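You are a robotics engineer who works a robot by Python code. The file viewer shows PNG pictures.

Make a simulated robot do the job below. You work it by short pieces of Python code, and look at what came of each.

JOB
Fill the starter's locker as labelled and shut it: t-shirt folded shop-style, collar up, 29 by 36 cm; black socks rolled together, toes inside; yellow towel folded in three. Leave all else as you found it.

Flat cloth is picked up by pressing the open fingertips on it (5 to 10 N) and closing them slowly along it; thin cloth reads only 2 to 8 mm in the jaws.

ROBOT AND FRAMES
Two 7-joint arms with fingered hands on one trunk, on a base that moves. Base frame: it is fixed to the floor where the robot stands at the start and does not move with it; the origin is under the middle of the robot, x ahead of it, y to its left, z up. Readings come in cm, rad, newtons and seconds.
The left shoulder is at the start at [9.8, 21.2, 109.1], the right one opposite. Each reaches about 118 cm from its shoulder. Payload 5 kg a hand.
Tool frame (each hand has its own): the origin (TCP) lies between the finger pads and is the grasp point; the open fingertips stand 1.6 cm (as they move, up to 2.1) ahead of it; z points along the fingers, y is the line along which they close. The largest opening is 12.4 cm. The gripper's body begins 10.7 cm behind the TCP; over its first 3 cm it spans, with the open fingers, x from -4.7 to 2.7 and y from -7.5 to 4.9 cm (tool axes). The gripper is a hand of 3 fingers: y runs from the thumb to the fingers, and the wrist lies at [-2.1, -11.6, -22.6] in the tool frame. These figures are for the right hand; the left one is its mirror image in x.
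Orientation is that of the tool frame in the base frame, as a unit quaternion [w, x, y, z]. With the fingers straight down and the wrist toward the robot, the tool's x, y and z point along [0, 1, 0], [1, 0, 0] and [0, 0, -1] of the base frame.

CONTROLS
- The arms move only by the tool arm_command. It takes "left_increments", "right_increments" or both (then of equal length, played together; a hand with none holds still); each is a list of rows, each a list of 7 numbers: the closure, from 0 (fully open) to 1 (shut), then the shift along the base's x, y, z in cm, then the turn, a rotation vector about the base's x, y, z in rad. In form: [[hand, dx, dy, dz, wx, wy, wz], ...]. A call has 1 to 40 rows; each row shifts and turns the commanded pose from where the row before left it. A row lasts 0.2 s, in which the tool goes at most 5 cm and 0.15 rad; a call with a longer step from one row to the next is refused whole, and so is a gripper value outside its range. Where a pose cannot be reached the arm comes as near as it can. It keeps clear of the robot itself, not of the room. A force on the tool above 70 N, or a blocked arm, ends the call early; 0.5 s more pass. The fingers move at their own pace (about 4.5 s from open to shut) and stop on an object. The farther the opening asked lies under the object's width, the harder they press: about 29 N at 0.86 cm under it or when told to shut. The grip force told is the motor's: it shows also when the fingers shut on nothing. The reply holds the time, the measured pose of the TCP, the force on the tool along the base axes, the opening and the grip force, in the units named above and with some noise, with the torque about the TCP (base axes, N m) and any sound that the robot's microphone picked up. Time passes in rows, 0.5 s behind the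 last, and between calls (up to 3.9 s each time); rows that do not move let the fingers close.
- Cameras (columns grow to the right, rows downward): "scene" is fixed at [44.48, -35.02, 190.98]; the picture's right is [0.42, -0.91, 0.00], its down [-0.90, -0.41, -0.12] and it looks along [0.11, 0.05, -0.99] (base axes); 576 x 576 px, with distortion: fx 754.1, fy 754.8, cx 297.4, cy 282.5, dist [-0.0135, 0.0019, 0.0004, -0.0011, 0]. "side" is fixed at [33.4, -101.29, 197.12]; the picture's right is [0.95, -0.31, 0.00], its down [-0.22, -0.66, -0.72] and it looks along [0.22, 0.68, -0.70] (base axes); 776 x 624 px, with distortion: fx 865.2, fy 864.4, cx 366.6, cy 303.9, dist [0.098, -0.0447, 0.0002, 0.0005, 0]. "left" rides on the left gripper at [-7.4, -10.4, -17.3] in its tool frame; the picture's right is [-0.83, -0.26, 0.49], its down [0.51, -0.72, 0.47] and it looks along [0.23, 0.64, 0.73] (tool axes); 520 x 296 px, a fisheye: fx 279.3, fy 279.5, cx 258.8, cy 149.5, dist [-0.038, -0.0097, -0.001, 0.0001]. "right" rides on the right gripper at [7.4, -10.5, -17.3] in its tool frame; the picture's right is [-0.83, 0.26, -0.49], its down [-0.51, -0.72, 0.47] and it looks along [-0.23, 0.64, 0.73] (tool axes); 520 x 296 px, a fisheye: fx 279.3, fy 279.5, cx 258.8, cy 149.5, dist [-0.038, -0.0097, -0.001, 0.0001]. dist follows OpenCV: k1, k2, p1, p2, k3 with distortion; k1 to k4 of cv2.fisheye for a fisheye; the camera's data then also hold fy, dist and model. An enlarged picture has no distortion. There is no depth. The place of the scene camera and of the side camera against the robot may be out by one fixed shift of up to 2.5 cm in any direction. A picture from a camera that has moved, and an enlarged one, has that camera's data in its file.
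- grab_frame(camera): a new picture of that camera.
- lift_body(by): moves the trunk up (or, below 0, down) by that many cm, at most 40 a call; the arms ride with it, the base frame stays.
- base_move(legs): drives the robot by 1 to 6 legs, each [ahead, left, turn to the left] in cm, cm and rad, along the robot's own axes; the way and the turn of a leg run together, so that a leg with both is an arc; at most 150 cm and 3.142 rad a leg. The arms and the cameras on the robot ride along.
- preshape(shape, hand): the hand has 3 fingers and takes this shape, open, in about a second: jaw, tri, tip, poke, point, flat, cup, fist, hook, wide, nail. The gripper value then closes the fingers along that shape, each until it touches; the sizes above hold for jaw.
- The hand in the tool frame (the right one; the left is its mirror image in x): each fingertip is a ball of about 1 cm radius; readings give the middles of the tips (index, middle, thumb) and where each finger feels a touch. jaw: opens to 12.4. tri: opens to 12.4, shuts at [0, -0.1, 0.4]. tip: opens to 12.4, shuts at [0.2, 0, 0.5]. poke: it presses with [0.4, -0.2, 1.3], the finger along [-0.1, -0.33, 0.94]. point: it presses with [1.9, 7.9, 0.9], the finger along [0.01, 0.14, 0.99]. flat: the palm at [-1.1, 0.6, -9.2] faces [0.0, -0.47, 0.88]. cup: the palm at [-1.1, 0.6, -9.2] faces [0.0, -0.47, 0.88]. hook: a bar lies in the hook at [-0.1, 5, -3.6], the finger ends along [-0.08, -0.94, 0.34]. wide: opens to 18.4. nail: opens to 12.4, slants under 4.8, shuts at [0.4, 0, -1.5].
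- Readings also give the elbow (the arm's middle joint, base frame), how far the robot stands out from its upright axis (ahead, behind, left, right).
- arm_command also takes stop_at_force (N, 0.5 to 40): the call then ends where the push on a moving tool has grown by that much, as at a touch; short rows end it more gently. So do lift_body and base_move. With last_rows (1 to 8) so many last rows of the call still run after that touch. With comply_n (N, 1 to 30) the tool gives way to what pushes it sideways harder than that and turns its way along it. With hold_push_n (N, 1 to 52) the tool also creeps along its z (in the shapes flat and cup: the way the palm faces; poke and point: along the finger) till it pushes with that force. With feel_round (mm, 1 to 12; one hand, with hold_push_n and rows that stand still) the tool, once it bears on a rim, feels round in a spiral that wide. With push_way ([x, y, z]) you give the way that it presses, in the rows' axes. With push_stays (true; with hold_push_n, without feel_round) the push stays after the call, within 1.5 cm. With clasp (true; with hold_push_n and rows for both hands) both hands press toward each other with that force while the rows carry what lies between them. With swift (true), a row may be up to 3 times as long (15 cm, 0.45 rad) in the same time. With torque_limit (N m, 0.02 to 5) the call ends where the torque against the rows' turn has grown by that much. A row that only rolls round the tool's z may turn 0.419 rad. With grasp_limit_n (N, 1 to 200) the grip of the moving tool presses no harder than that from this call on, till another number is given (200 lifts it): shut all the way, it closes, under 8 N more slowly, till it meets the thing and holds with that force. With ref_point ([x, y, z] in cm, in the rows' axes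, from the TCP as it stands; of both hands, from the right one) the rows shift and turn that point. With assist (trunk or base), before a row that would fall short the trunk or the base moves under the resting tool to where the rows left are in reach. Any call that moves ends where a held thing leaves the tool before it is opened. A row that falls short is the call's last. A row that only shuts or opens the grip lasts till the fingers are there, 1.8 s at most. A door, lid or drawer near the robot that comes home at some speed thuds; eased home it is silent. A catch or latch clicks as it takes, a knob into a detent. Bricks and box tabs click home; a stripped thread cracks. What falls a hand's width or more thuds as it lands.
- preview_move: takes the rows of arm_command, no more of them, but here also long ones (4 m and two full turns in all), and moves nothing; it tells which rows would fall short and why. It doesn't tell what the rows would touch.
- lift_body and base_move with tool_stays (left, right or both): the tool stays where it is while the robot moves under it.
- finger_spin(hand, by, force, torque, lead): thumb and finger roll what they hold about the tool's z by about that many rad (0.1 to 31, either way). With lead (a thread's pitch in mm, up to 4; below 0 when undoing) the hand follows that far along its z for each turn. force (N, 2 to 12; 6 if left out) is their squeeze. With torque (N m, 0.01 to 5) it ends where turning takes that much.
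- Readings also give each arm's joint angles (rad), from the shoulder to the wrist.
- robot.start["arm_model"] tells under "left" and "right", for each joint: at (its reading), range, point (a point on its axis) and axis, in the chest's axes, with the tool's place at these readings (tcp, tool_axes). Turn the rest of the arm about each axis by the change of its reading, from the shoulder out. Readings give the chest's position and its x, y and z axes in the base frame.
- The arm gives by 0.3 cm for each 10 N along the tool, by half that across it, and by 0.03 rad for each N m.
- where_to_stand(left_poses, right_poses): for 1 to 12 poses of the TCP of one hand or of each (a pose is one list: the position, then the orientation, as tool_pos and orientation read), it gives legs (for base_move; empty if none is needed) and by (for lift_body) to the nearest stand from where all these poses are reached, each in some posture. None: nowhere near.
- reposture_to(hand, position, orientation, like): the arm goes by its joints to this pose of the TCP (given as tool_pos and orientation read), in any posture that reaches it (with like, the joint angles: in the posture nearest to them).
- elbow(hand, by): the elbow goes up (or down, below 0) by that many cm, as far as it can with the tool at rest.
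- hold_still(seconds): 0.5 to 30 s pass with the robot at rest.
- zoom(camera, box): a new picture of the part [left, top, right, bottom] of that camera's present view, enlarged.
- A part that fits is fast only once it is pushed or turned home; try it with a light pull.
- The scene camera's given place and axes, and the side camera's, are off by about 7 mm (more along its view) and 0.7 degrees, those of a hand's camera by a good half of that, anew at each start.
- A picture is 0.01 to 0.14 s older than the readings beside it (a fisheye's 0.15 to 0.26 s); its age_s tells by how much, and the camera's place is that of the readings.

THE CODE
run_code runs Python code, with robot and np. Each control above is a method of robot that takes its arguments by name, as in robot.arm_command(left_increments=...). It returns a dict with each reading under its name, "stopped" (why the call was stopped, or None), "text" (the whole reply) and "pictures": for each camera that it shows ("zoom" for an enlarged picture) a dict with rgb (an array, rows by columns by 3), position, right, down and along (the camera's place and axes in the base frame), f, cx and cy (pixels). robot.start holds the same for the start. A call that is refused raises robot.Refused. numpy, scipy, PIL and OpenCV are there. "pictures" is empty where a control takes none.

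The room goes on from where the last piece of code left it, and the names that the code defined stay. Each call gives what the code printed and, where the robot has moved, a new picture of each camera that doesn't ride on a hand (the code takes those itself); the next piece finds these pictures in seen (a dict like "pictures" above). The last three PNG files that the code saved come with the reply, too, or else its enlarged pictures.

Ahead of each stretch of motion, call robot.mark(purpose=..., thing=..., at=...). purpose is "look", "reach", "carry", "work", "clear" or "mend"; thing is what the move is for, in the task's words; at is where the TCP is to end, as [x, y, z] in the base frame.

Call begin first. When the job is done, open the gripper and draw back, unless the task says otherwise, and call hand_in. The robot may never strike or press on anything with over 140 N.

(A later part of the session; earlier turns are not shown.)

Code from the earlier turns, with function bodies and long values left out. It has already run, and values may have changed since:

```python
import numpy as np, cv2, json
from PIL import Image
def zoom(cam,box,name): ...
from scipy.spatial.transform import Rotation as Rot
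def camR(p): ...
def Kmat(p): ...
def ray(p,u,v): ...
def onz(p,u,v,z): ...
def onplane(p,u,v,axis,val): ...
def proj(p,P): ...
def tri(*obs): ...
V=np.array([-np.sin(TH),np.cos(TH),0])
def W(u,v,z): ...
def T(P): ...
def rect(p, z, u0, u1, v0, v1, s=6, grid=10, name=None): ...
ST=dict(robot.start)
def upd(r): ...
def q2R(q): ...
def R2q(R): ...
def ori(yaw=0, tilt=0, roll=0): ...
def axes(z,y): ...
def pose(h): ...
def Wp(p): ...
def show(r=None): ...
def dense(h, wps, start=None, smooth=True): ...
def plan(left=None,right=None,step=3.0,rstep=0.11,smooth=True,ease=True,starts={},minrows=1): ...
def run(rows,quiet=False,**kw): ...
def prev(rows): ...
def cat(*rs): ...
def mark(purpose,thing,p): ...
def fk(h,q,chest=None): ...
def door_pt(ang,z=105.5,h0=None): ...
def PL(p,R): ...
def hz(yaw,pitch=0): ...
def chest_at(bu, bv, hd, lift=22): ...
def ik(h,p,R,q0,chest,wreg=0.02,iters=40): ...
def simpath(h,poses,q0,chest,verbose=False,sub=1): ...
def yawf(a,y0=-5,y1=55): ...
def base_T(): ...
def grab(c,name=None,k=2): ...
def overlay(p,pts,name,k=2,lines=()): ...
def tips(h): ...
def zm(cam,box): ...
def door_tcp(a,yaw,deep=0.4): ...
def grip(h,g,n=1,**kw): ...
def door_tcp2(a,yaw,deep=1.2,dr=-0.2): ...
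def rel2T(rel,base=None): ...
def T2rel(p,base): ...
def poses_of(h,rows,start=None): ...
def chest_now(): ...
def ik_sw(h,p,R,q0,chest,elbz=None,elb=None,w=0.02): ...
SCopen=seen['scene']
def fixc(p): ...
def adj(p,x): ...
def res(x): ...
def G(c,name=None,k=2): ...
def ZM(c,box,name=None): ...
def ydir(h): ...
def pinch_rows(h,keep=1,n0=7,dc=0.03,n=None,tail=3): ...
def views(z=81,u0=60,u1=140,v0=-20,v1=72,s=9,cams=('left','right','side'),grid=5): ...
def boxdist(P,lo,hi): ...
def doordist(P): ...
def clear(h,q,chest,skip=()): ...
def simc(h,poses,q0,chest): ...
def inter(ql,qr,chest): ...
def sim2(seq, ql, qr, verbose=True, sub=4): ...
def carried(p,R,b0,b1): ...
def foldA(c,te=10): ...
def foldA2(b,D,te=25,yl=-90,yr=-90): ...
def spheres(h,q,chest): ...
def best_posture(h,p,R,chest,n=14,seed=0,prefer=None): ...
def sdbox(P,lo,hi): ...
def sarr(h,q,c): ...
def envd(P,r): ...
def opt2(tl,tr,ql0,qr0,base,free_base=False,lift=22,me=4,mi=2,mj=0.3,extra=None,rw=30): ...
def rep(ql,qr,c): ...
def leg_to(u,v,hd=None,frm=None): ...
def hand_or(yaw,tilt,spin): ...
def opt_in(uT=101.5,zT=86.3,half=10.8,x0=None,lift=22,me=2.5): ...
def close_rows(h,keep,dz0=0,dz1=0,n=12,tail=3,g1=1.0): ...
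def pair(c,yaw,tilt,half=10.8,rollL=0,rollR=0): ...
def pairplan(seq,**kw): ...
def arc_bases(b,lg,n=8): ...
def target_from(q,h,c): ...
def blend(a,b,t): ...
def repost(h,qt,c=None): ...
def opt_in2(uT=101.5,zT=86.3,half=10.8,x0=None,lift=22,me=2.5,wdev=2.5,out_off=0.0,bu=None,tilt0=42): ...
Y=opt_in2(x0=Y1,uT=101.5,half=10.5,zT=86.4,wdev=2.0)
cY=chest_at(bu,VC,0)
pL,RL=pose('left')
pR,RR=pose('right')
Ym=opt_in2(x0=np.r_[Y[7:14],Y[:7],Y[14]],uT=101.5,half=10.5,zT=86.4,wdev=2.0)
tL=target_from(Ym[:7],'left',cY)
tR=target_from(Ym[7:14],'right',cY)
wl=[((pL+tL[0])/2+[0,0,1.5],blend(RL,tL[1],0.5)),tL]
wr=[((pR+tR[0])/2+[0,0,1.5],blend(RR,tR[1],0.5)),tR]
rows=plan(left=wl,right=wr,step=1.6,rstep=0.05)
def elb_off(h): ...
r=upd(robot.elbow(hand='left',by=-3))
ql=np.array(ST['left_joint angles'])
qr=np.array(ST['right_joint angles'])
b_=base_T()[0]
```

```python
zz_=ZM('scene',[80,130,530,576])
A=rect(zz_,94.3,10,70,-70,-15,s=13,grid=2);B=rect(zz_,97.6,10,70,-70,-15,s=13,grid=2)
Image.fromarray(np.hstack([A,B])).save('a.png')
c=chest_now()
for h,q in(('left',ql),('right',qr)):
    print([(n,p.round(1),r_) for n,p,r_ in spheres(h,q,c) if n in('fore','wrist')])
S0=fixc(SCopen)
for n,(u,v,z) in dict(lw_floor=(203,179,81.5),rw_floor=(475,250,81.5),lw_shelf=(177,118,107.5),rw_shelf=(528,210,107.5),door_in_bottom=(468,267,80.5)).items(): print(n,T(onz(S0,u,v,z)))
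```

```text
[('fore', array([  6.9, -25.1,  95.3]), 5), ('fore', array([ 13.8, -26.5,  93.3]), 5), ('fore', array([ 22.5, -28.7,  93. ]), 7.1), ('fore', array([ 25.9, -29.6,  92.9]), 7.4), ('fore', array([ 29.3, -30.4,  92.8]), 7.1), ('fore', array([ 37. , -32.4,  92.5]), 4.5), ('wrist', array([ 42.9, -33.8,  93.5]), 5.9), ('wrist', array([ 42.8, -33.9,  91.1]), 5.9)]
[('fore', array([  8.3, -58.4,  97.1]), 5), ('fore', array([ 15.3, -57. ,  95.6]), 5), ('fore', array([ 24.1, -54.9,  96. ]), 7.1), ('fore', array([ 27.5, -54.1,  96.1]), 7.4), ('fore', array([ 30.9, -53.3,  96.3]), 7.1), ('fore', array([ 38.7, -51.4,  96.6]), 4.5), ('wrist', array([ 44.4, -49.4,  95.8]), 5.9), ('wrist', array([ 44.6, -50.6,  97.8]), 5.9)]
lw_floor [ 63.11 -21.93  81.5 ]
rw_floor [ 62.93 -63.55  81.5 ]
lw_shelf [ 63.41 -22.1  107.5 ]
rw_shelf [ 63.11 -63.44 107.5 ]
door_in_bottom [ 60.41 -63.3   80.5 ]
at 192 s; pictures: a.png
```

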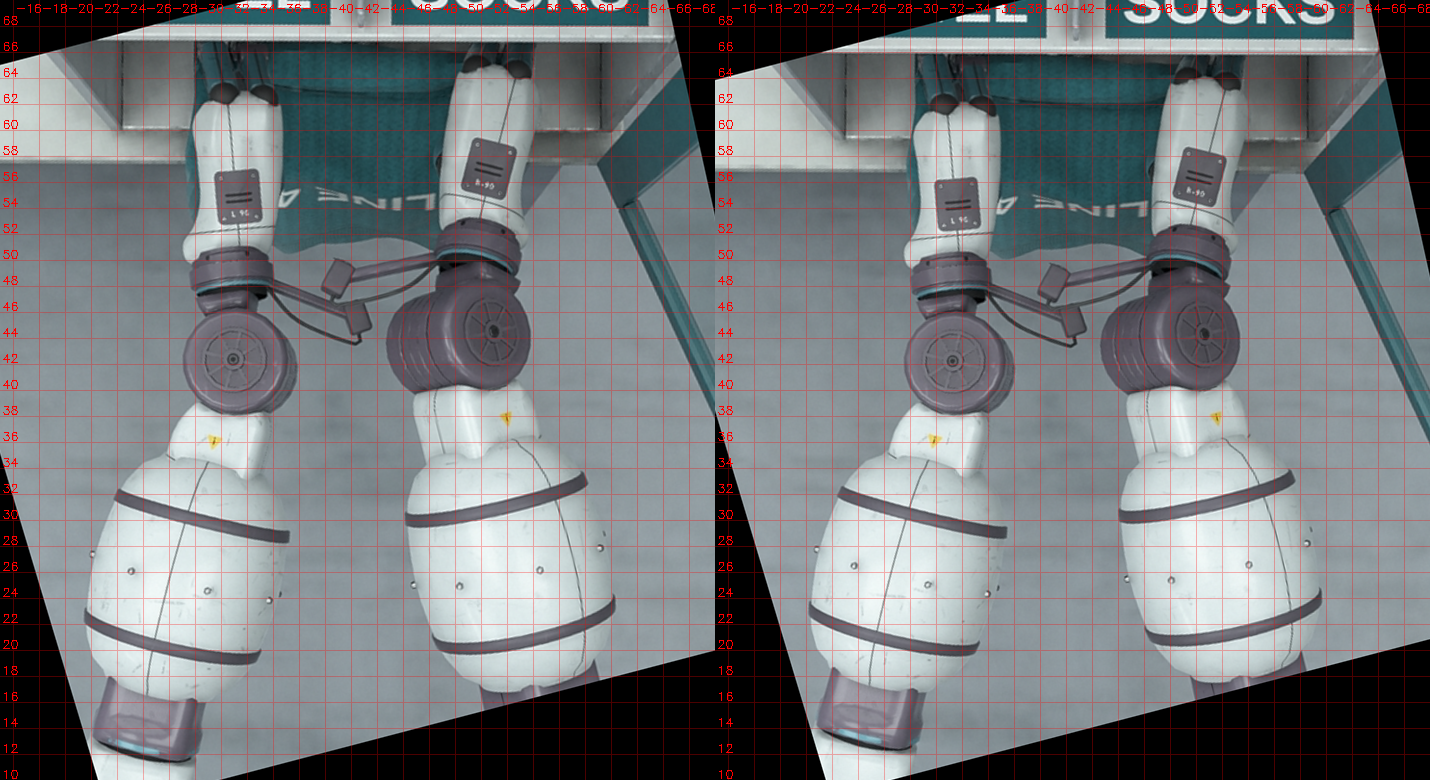

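```python
b_=base_T()[0];bv=b_[1]-0.8
r=upd(robot.base_move(legs=[leg_to(b_[0]+22,bv)]));show(r);print(base_T(),bv)
zz_=ZM('scene',[130,100,500,450])
A=rect(zz_,93,35,75,-70,-15,s=13,grid=2);B=rect(zz_,96.2,35,75,-70,-15,s=13,grid=2)
Image.fromarray(np.hstack([A,B])).save('c.png')
G('left','a.png');G('right','b.png');
```

```text
t 198.4 stopped: None | base [-9.31, -44.85, 0.181] trunk [-49.8, 6.5]
 left: p [ 89.56 -32.87  86.42] y [ 0.65 -0.04  0.76] z [ 0.75  0.18 -0.64] F [-0.8 -0.5 -0.3] w 0.81 gf 28.1 elb [ 22. -24.  97.] q [ 1.06 -0.03 -0.31  0.84 -1.33 -0.37  1.38]
 right: p [ 89.47 -53.92  86.48] y [ 0.75 -0.22  0.62] z [ 0.61 -0.13 -0.78] F [0.8 0.4 1.1] w 0.68 gf 29.2 elb [ 23. -60.  99.] q [ 1.1  -0.06 -0.26  0.87 -0.87 -0.56  1.1 ]
(array([-16.96, -42.55]), np.float64(0.3705360918679003)) -43.146470461756664
at 199 s; pictures: scene, side, c.png, a.png, b.png
```

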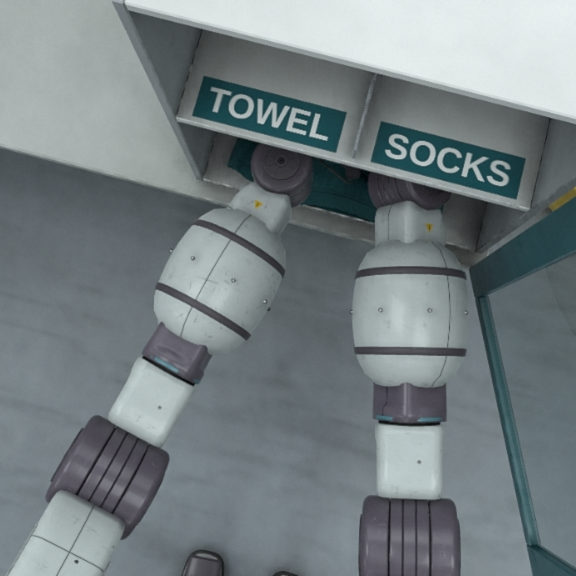

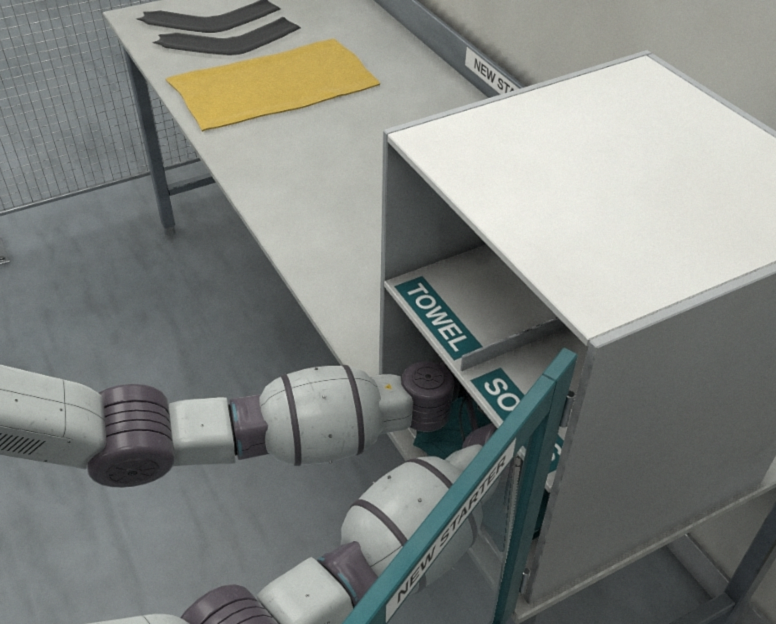

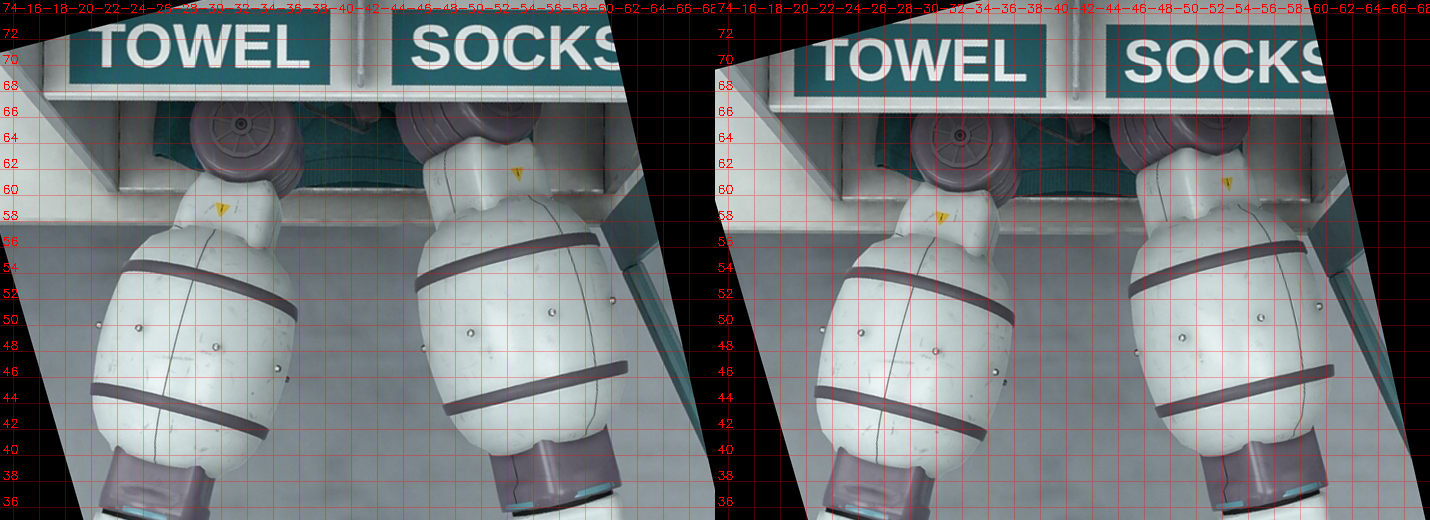

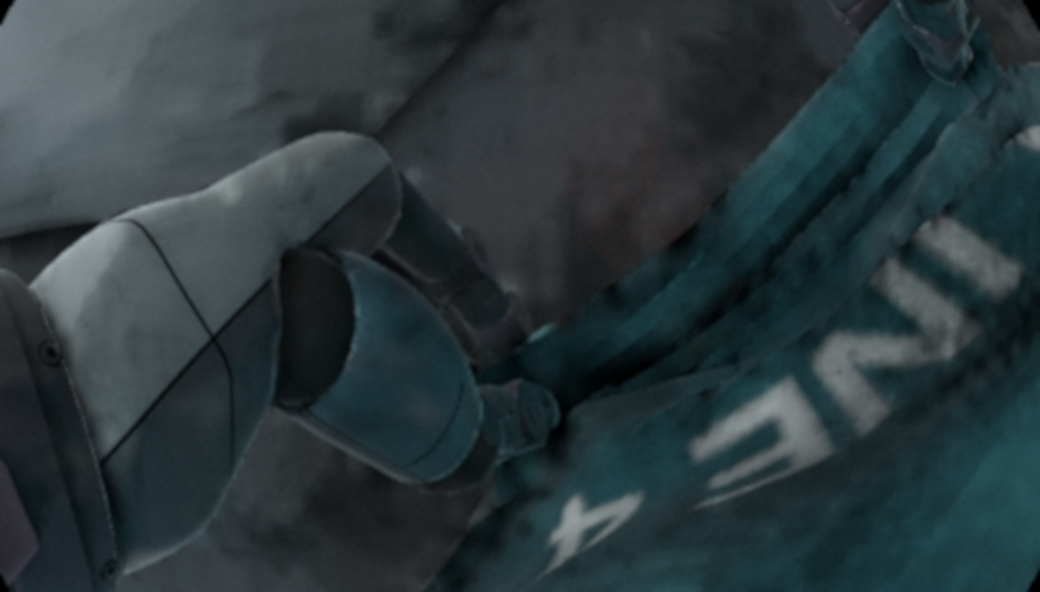

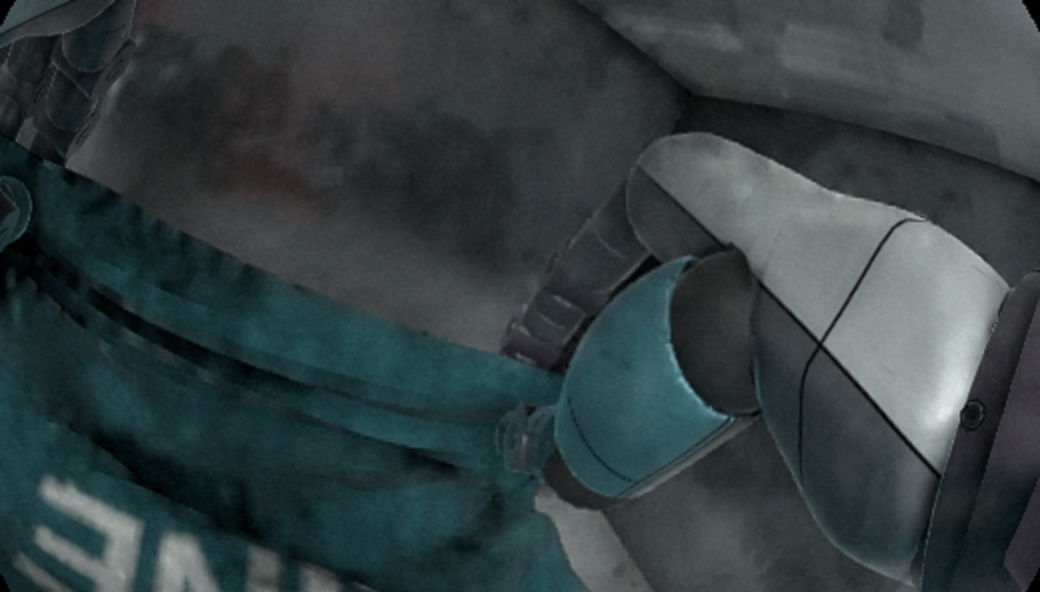

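```python
def bright(p,name,g=0.55,k=1):
    im=(255*(p['rgb']/255.)**g).astype(np.uint8);im=Image.fromarray(im)
    if k!=1: im=im.resize((im.width*k,im.height*k),Image.LANCZOS)
    im.save(name)
pl=ZM('left',[220,0,520,296]);bright(pl,'a.png',k=2);pr=ZM('right',[0,20,300,296]);bright(pr,'b.png',k=2)
s1_=ZM('side',[380,340,500,480]);s2_=ZM('scene',[210,110,470,260])
im=np.vstack([cv2.resize((255*(s1_['rgb']/255.)**0.55).astype(np.uint8),(776,628)),cv2.resize((255*(s2_['rgb']/255.)**0.55).astype(np.uint8),(776,776))]);Image.fromarray(im).save('c.png')
```

```text
at 199 s; pictures: a.png, b.png, c.png
```

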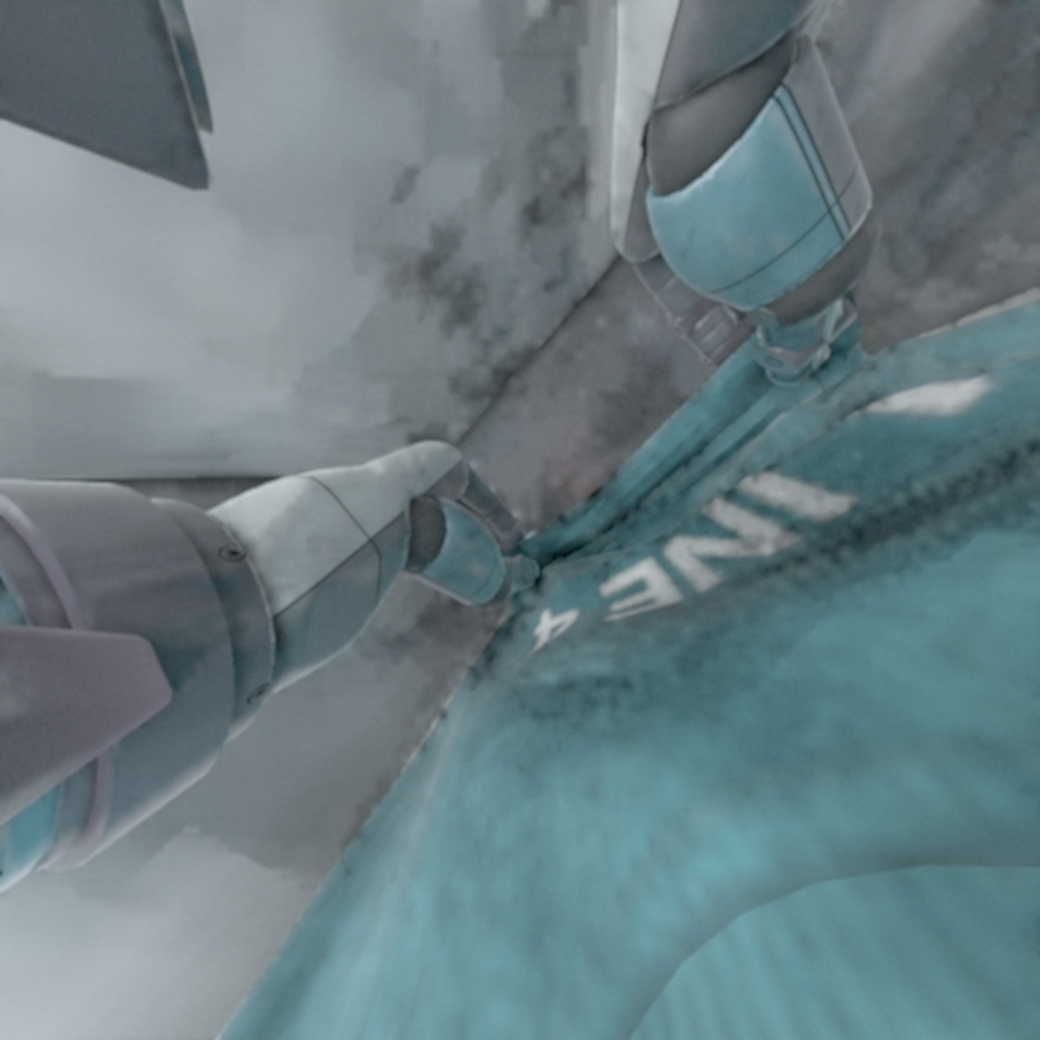

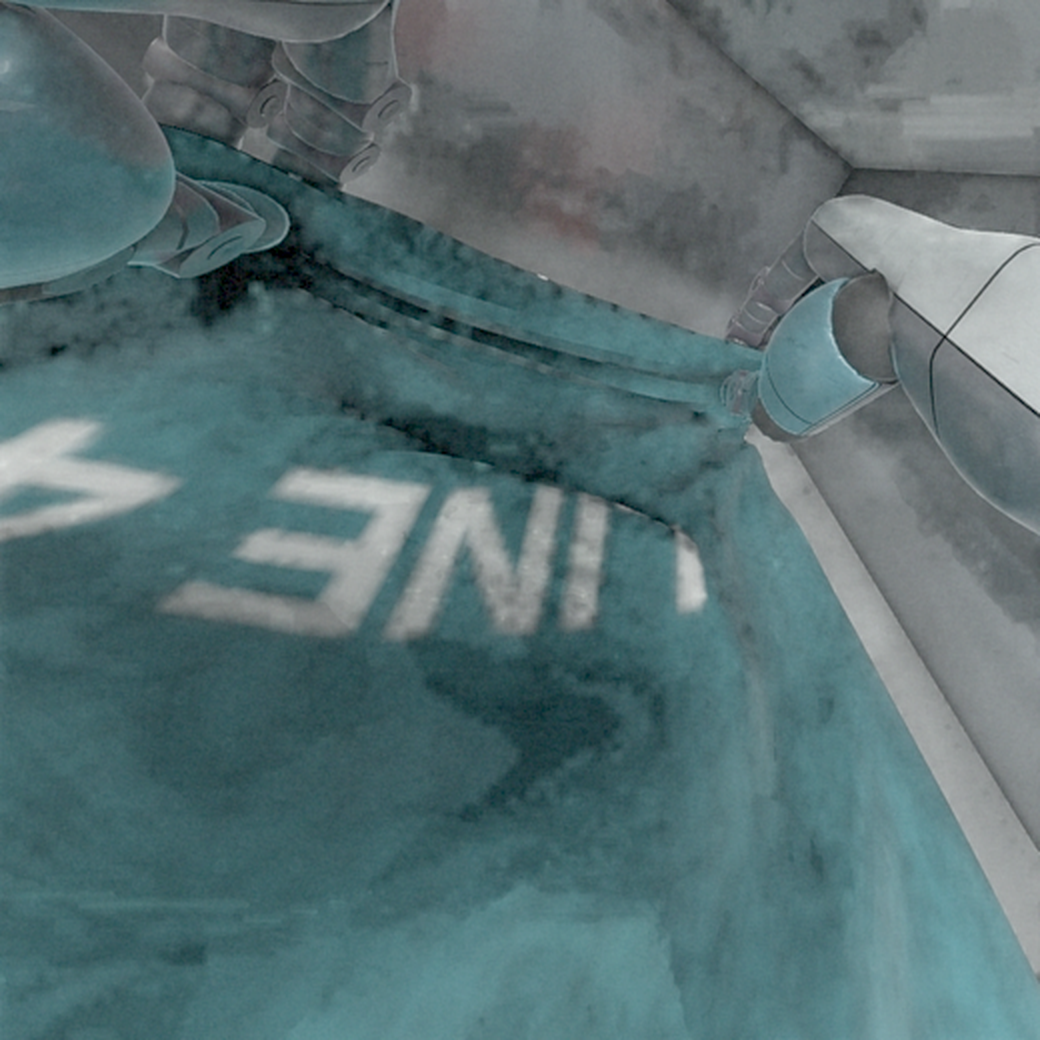

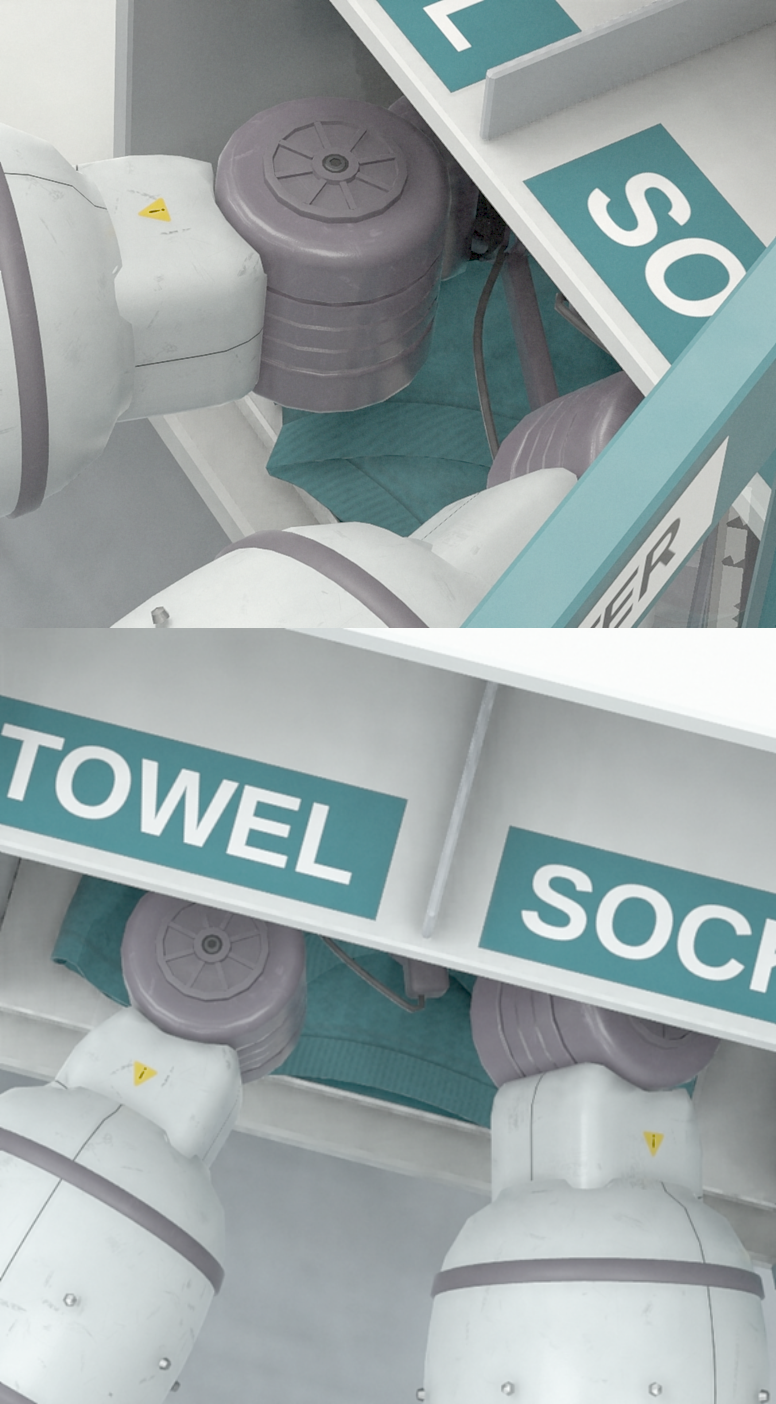

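```python
b_=base_T()[0]
mark('carry','t-shirt',pose('right')[0]+[5.5,0,0])
r=upd(robot.base_move(legs=[leg_to(b_[0]+5.5,b_[1]-0.1)]));show(r)
def tilted(R,a): return Rot.from_rotvec(-np.radians(a)*V)*R
wl=[(pose('left')[0]+2.7*ydir('left'),tilted(pose('left')[1],5),0.52)];wr=[(pose('right')[0]+2.7*ydir('right'),tilted(pose('right')[1],6),0.52)]
rows=plan(left=wl,right=wr,step=0.3,rstep=0.03,ease=False,minrows=12)
s,_,_=sim2([(chest_now(),wl[0][:2],wr[0][:2])],ST['left_joint angles'],ST['right_joint angles']);print(s)
if s['env']>1 and s['inter']>0.5:
    mark('clear','t-shirt',wr[0][0])
    r=run(rows)
pl=G('left');pr=G('right');bright(pl,'a.png',k=2);bright(pr,'b.png',k=2)
```

```text
t 200.4 stopped: None | base [-3.67, -44.43, 0.176] trunk [-49.8, 6.5]
 left: p [ 95.03 -32.93  86.46] y [ 0.65 -0.04  0.76] z [ 0.75  0.18 -0.64] F [-0.7 -0.4 -0.3] w 0.81 gf 29.0 elb [ 28. -24.  97.] q [ 1.06 -0.03 -0.31  0.84 -1.33 -0.37  1.38]
 right: p [ 94.94 -54.01  86.56] y [ 0.75 -0.22  0.62] z [ 0.61 -0.13 -0.78] F [0.5 0.8 2. ] w 0.68 gf 28.7 elb [ 29. -61.  99.] q [ 1.1  -0.06 -0.26  0.87 -0.87 -0.56  1.1 ]
   l [ 97. -33.  89.] err 0.0 q [ 1.1 -0.  -0.4  0.7 -1.6 -0.4  1.7] elb [ 29. -24.  99.] m0.39j2 {'lwall': (3.3, 'fore'), 'floor': (3.7, 'wrist')}
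   r [ 97. -55.  88.] err 0.0 q [ 1.1 -0.  -0.3  0.8 -1.1 -0.5  1.4] elb [ 30. -61. 100.] m0.35j2 {'rwall': (2.9, 'fore'), 'shelf': (3.0, 'wrist'), 'door': (1.4, 'fore')}
   inter (0.9, 'cam', 'cam')
{'err': np.float64(0.0), 'inter': 0.9, 'env': 1.4, 'margin': np.float64(0.35)}
t 203.4 stopped: None | base [-3.68, -44.43, 0.176] trunk [-49.8, 6.5]
 left: p [ 96.87 -33.06  88.49] y [ 0.58 -0.04  0.81] z [ 0.8   0.18 -0.57] F [-0.6 -0.7  0. ] w 5.21 gf 0.1 elb [ 29. -24.  99.] q [ 1.12 -0.01 -0.42  0.75 -1.56 -0.42  1.72]
 right: p [ 97.03 -54.63  88.19] y [ 0.68 -0.22  0.7 ] z [ 0.69 -0.13 -0.71] F [0.6 0.2 1.2] w 5.46 gf 0.0 elb [ 30. -62. 100.] q [ 1.14 -0.03 -0.34  0.79 -1.06 -0.52  1.39]
at 203 s; pictures: scene, side, a.png, b.png
```

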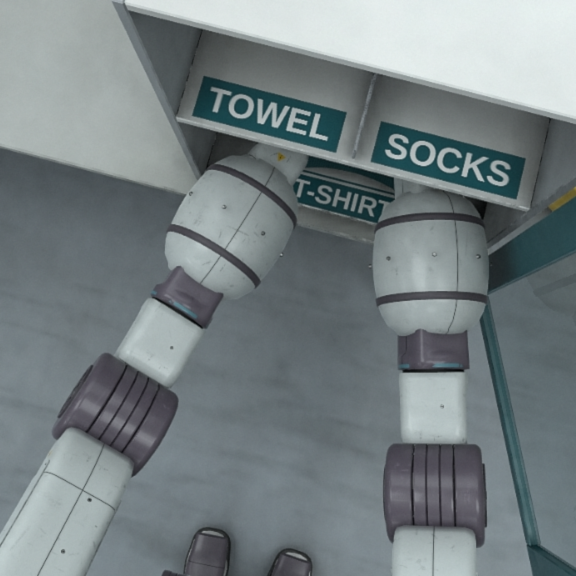

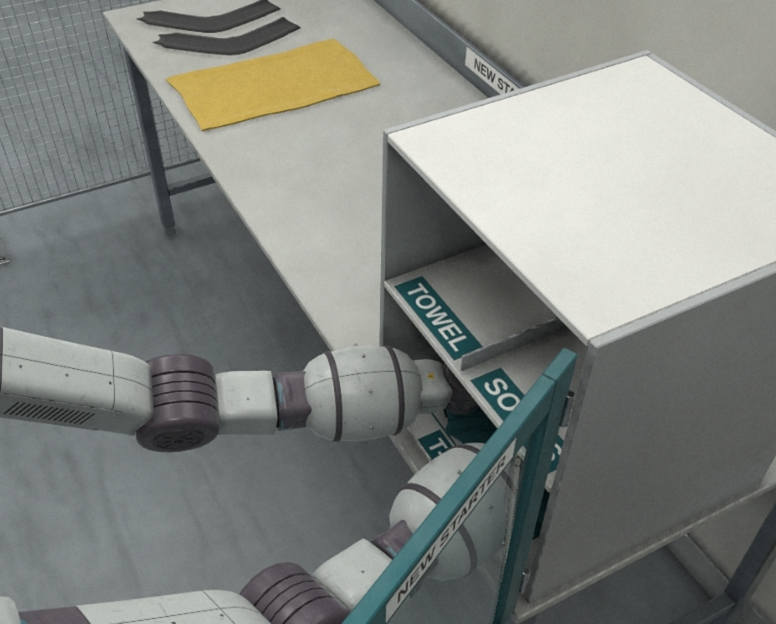

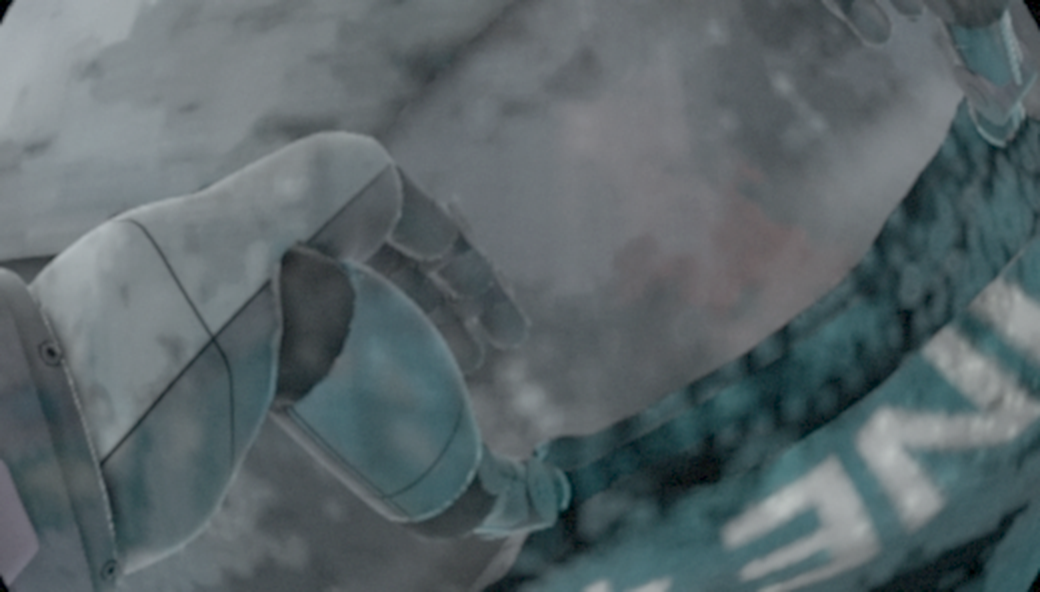

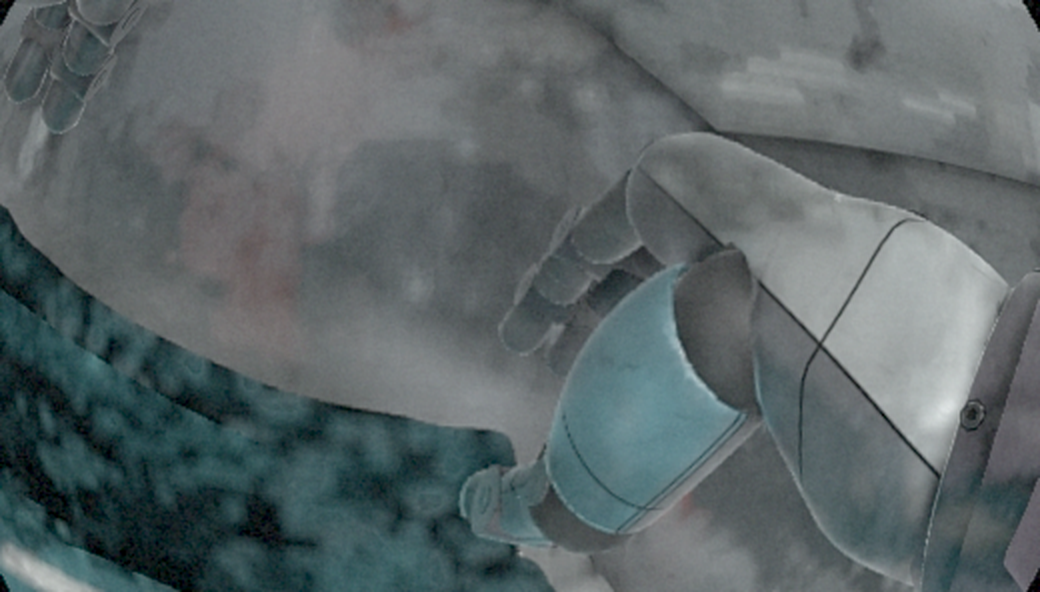

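```python
for z in(83,84,85,86,87):
    print(z,[T(onz(pr,u/2,v/2,z))[:2].round(1) for u,v in((505,432),(400,420),(250,380),(120,318),(5,210))],[T(onz(pl,u/2,v/2,z))[:2].round(1) for u,v in((548,440),(650,408),(850,272),(962,98))])
print(T(pl['position']),T(pr['position']),tips('left'),tips('right'))
a_=ZM('right',[130,150,300,296]);bright(a_,'a.png',0.45);b2_=ZM('left',[220,150,400,296]);bright(b2_,'b.png',0.45)
```

```text
83 [array([107.7, -61.2]), array([104.4, -53.1]), array([102.5, -45.1]), array([102.8, -38.4]), array([107.8, -27.9])] [array([121.7, -20.9]), array([106.7, -34.5]), array([102.5, -47.1]), array([119.2, -67.6])]
84 [array([105.1, -59.5]), array([102.1, -52.2]), array([100.4, -44.9]), array([100.7, -38.8]), array([105.2, -29.3])] [array([113.8, -24.9]), array([101.5, -36. ]), array([ 98. , -46.4]), array([111.8, -63.2])]
85 [array([102.5, -57.8]), array([ 99.8, -51.2]), array([ 98.3, -44.7]), array([ 98.5, -39.2]), array([102.6, -30.7])] [array([105.8, -28.8]), array([ 96.2, -37.6]), array([ 93.5, -45.7]), array([104.3, -58.9])]
86 [array([ 99.9, -56.1]), array([ 97.5, -50.3]), array([ 96.2, -44.5]), array([ 96.4, -39.7]), array([100. , -32.1])] [array([ 97.9, -32.8]), array([ 91. , -39.1]), array([ 89., -45.]), array([ 96.8, -54.5])]
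87 [array([ 97.3, -54.4]), array([ 95.2, -49.3]), array([ 94. , -44.3]), array([ 94.2, -40.1]), array([ 97.4, -33.5])] [array([ 90. , -36.7]), array([ 85.7, -40.6]), array([ 84.5, -44.3]), array([ 89.3, -50.1])]
[ 77.28 -43.12  88.61] [ 79.79 -42.96  93.72] [[ 99.54 -34.04  91.08]
 [ 99.29 -31.55  91.5 ]
 [ 94.95 -32.74  85.24]] [[100.16 -54.63  90.46]
 [ 99.63 -57.13  90.5 ]
 [ 94.67 -53.92  85.19]]
at 203 s; pictures: a.png, b.png
```

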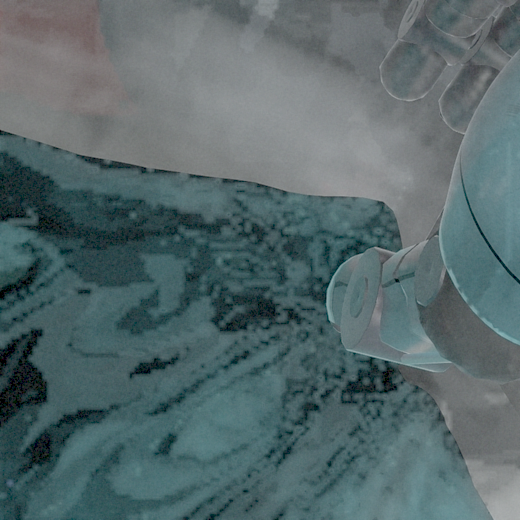

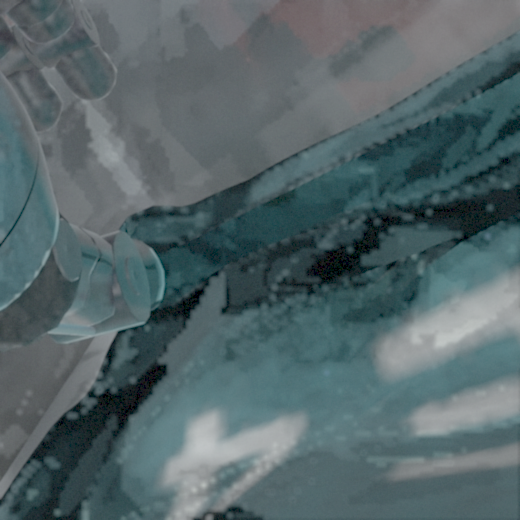

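```python
b_=base_T()[0]
mark('clear','t-shirt',(55,-54.6,88.5))
rows=plan(left=[(pose('left')[0]+[-1,0,0.5],None,0.88)],right=[(pose('right')[0]+[-1,0.2,0.5],None,0.88)],step=0.3,ease=False,minrows=9)
r=run(rows,quiet=True);print(tips('left'),tips('right'),clear('right',ST['right_joint angles'],chest_now()),clear('left',ST['left_joint angles'],chest_now()))
r=upd(robot.base_move(legs=[leg_to(b_[0]-42,b_[1]+0.3)]));show(r)
pl=G('left');pr=G('right');bright(pl,'a.png',0.7,k=2);bright(pr,'b.png',0.7,k=2);bright(ZM('side',[370,330,540,540]),'c.png',0.7)
```

```text
[[ 97.16 -33.77  89.72]
 [ 96.96 -31.41  90.21]
 [ 95.16 -33.01  87.42]] [[ 97.5  -54.01  89.45]
 [ 97.18 -56.38  89.6 ]
 [ 95.05 -53.97  87.33]] {'rwall': (3.0, 'fore'), 'shelf': (2.5, 'wrist'), 'door': (1.3, 'fore')} {'lwall': (3.8, 'fore'), 'floor': (4.2, 'wrist')}
t 208.4 stopped: None | base [-44.65, -51.68, 0.178] trunk [-49.8, 6.5]
 left: p [ 54.09 -32.88  88.76] y [ 0.58 -0.04  0.81] z [ 0.8   0.19 -0.57] F [-0.2 -0.8 -0.4] w 1.45 gf 0.1 elb [-14. -23.  98.] q [ 1.08 -0.01 -0.38  0.83 -1.5  -0.41  1.62]
 right: p [ 54.23 -54.31  88.43] y [ 0.68 -0.22  0.7 ] z [ 0.69 -0.13 -0.72] F [0.6 0.5 1. ] w 1.66 gf 0.1 elb [-13. -62.  99.] q [ 1.11 -0.02 -0.33  0.86 -1.01 -0.54  1.32]
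at 208 s; pictures: scene, side, a.png, b.png, c.png
```

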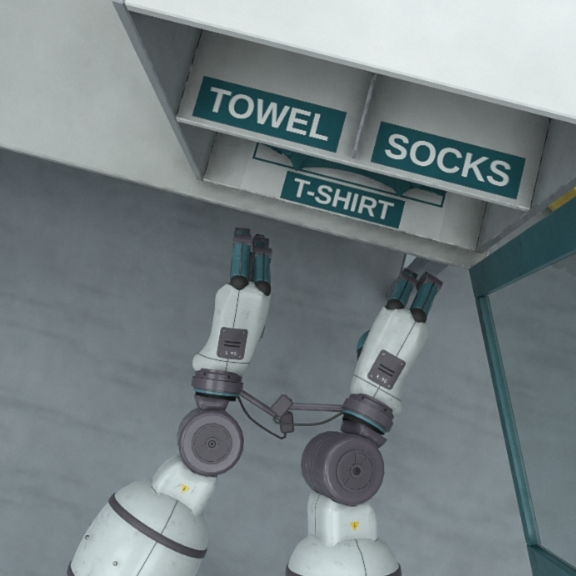

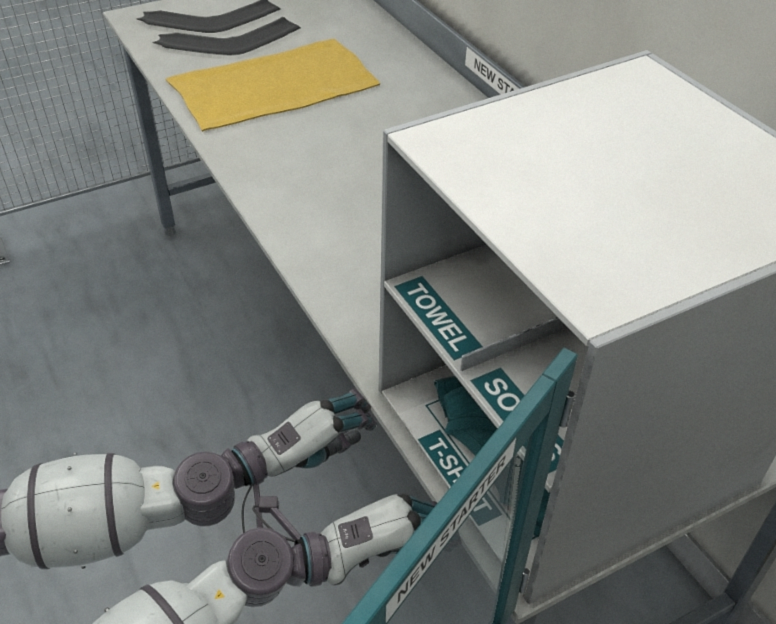

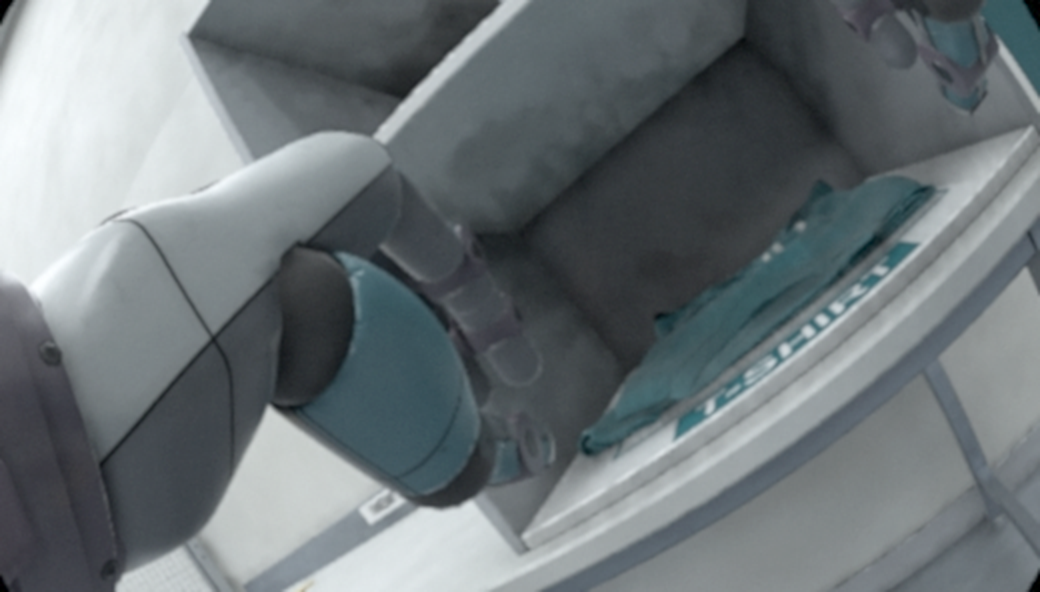

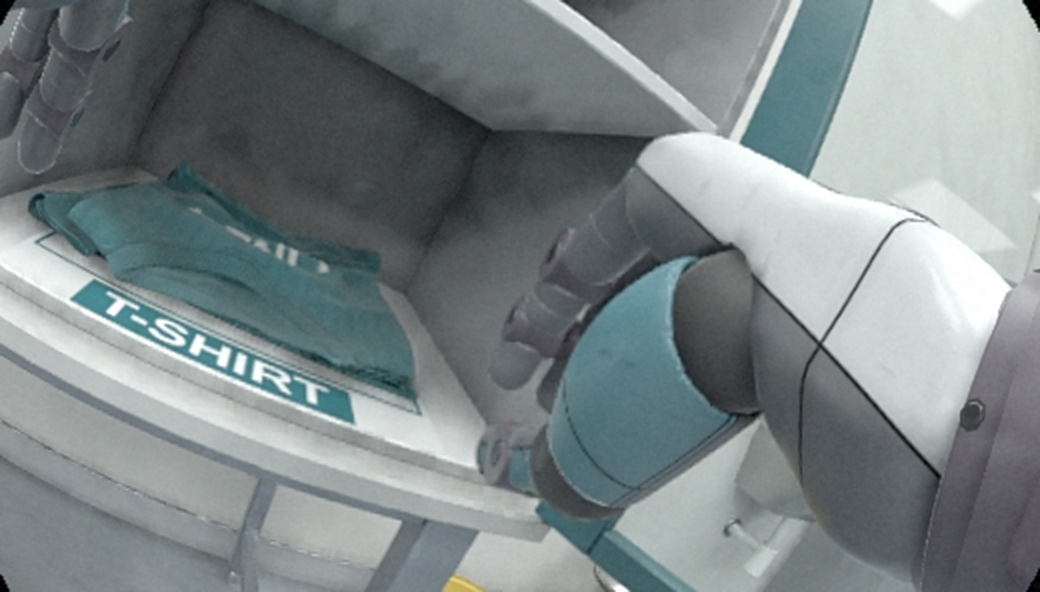

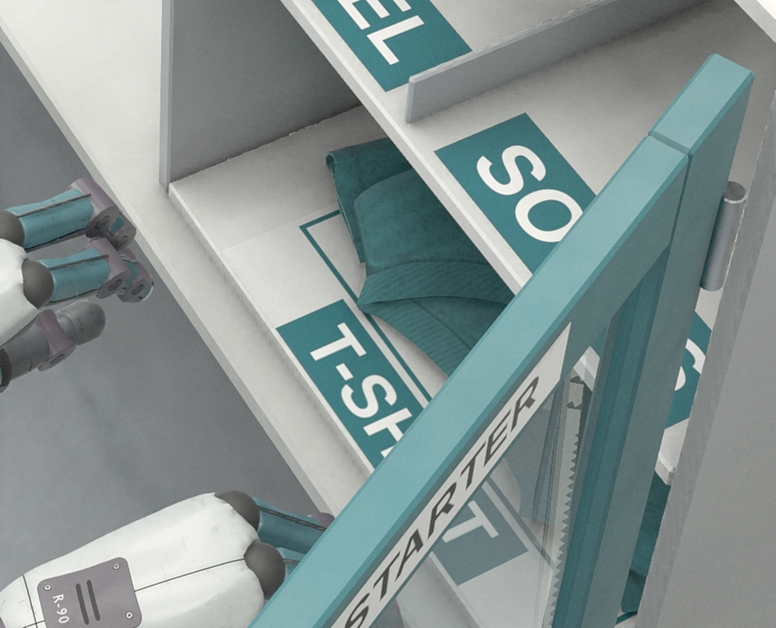

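```python
zr1=ZM('right',[0,65,130,165]);zr2=ZM('right',[100,100,230,215]);zl1=ZM('left',[280,130,390,240]);zl2=ZM('left',[370,70,480,170])
def B_(p,g=0.65): return (255*(p['rgb']/255.)**g).astype(np.uint8)
Image.fromarray(np.hstack([B_(zr1),B_(zr2)])).save('a.png');Image.fromarray(np.hstack([B_(zl1),B_(zl2)])).save('b.png')
zs_=ZM('side',[410,360,500,450]);zc_=ZM('scene',[240,120,460,230])
Image.fromarray(np.vstack([rect(zs_,82.5,62,82,-62,-20,s=22,grid=2),rect(zc_,82.5,62,82,-62,-20,s=22,grid=2)])).save('c.png')
```

```text
at 208 s; pictures: a.png, b.png, c.png
```

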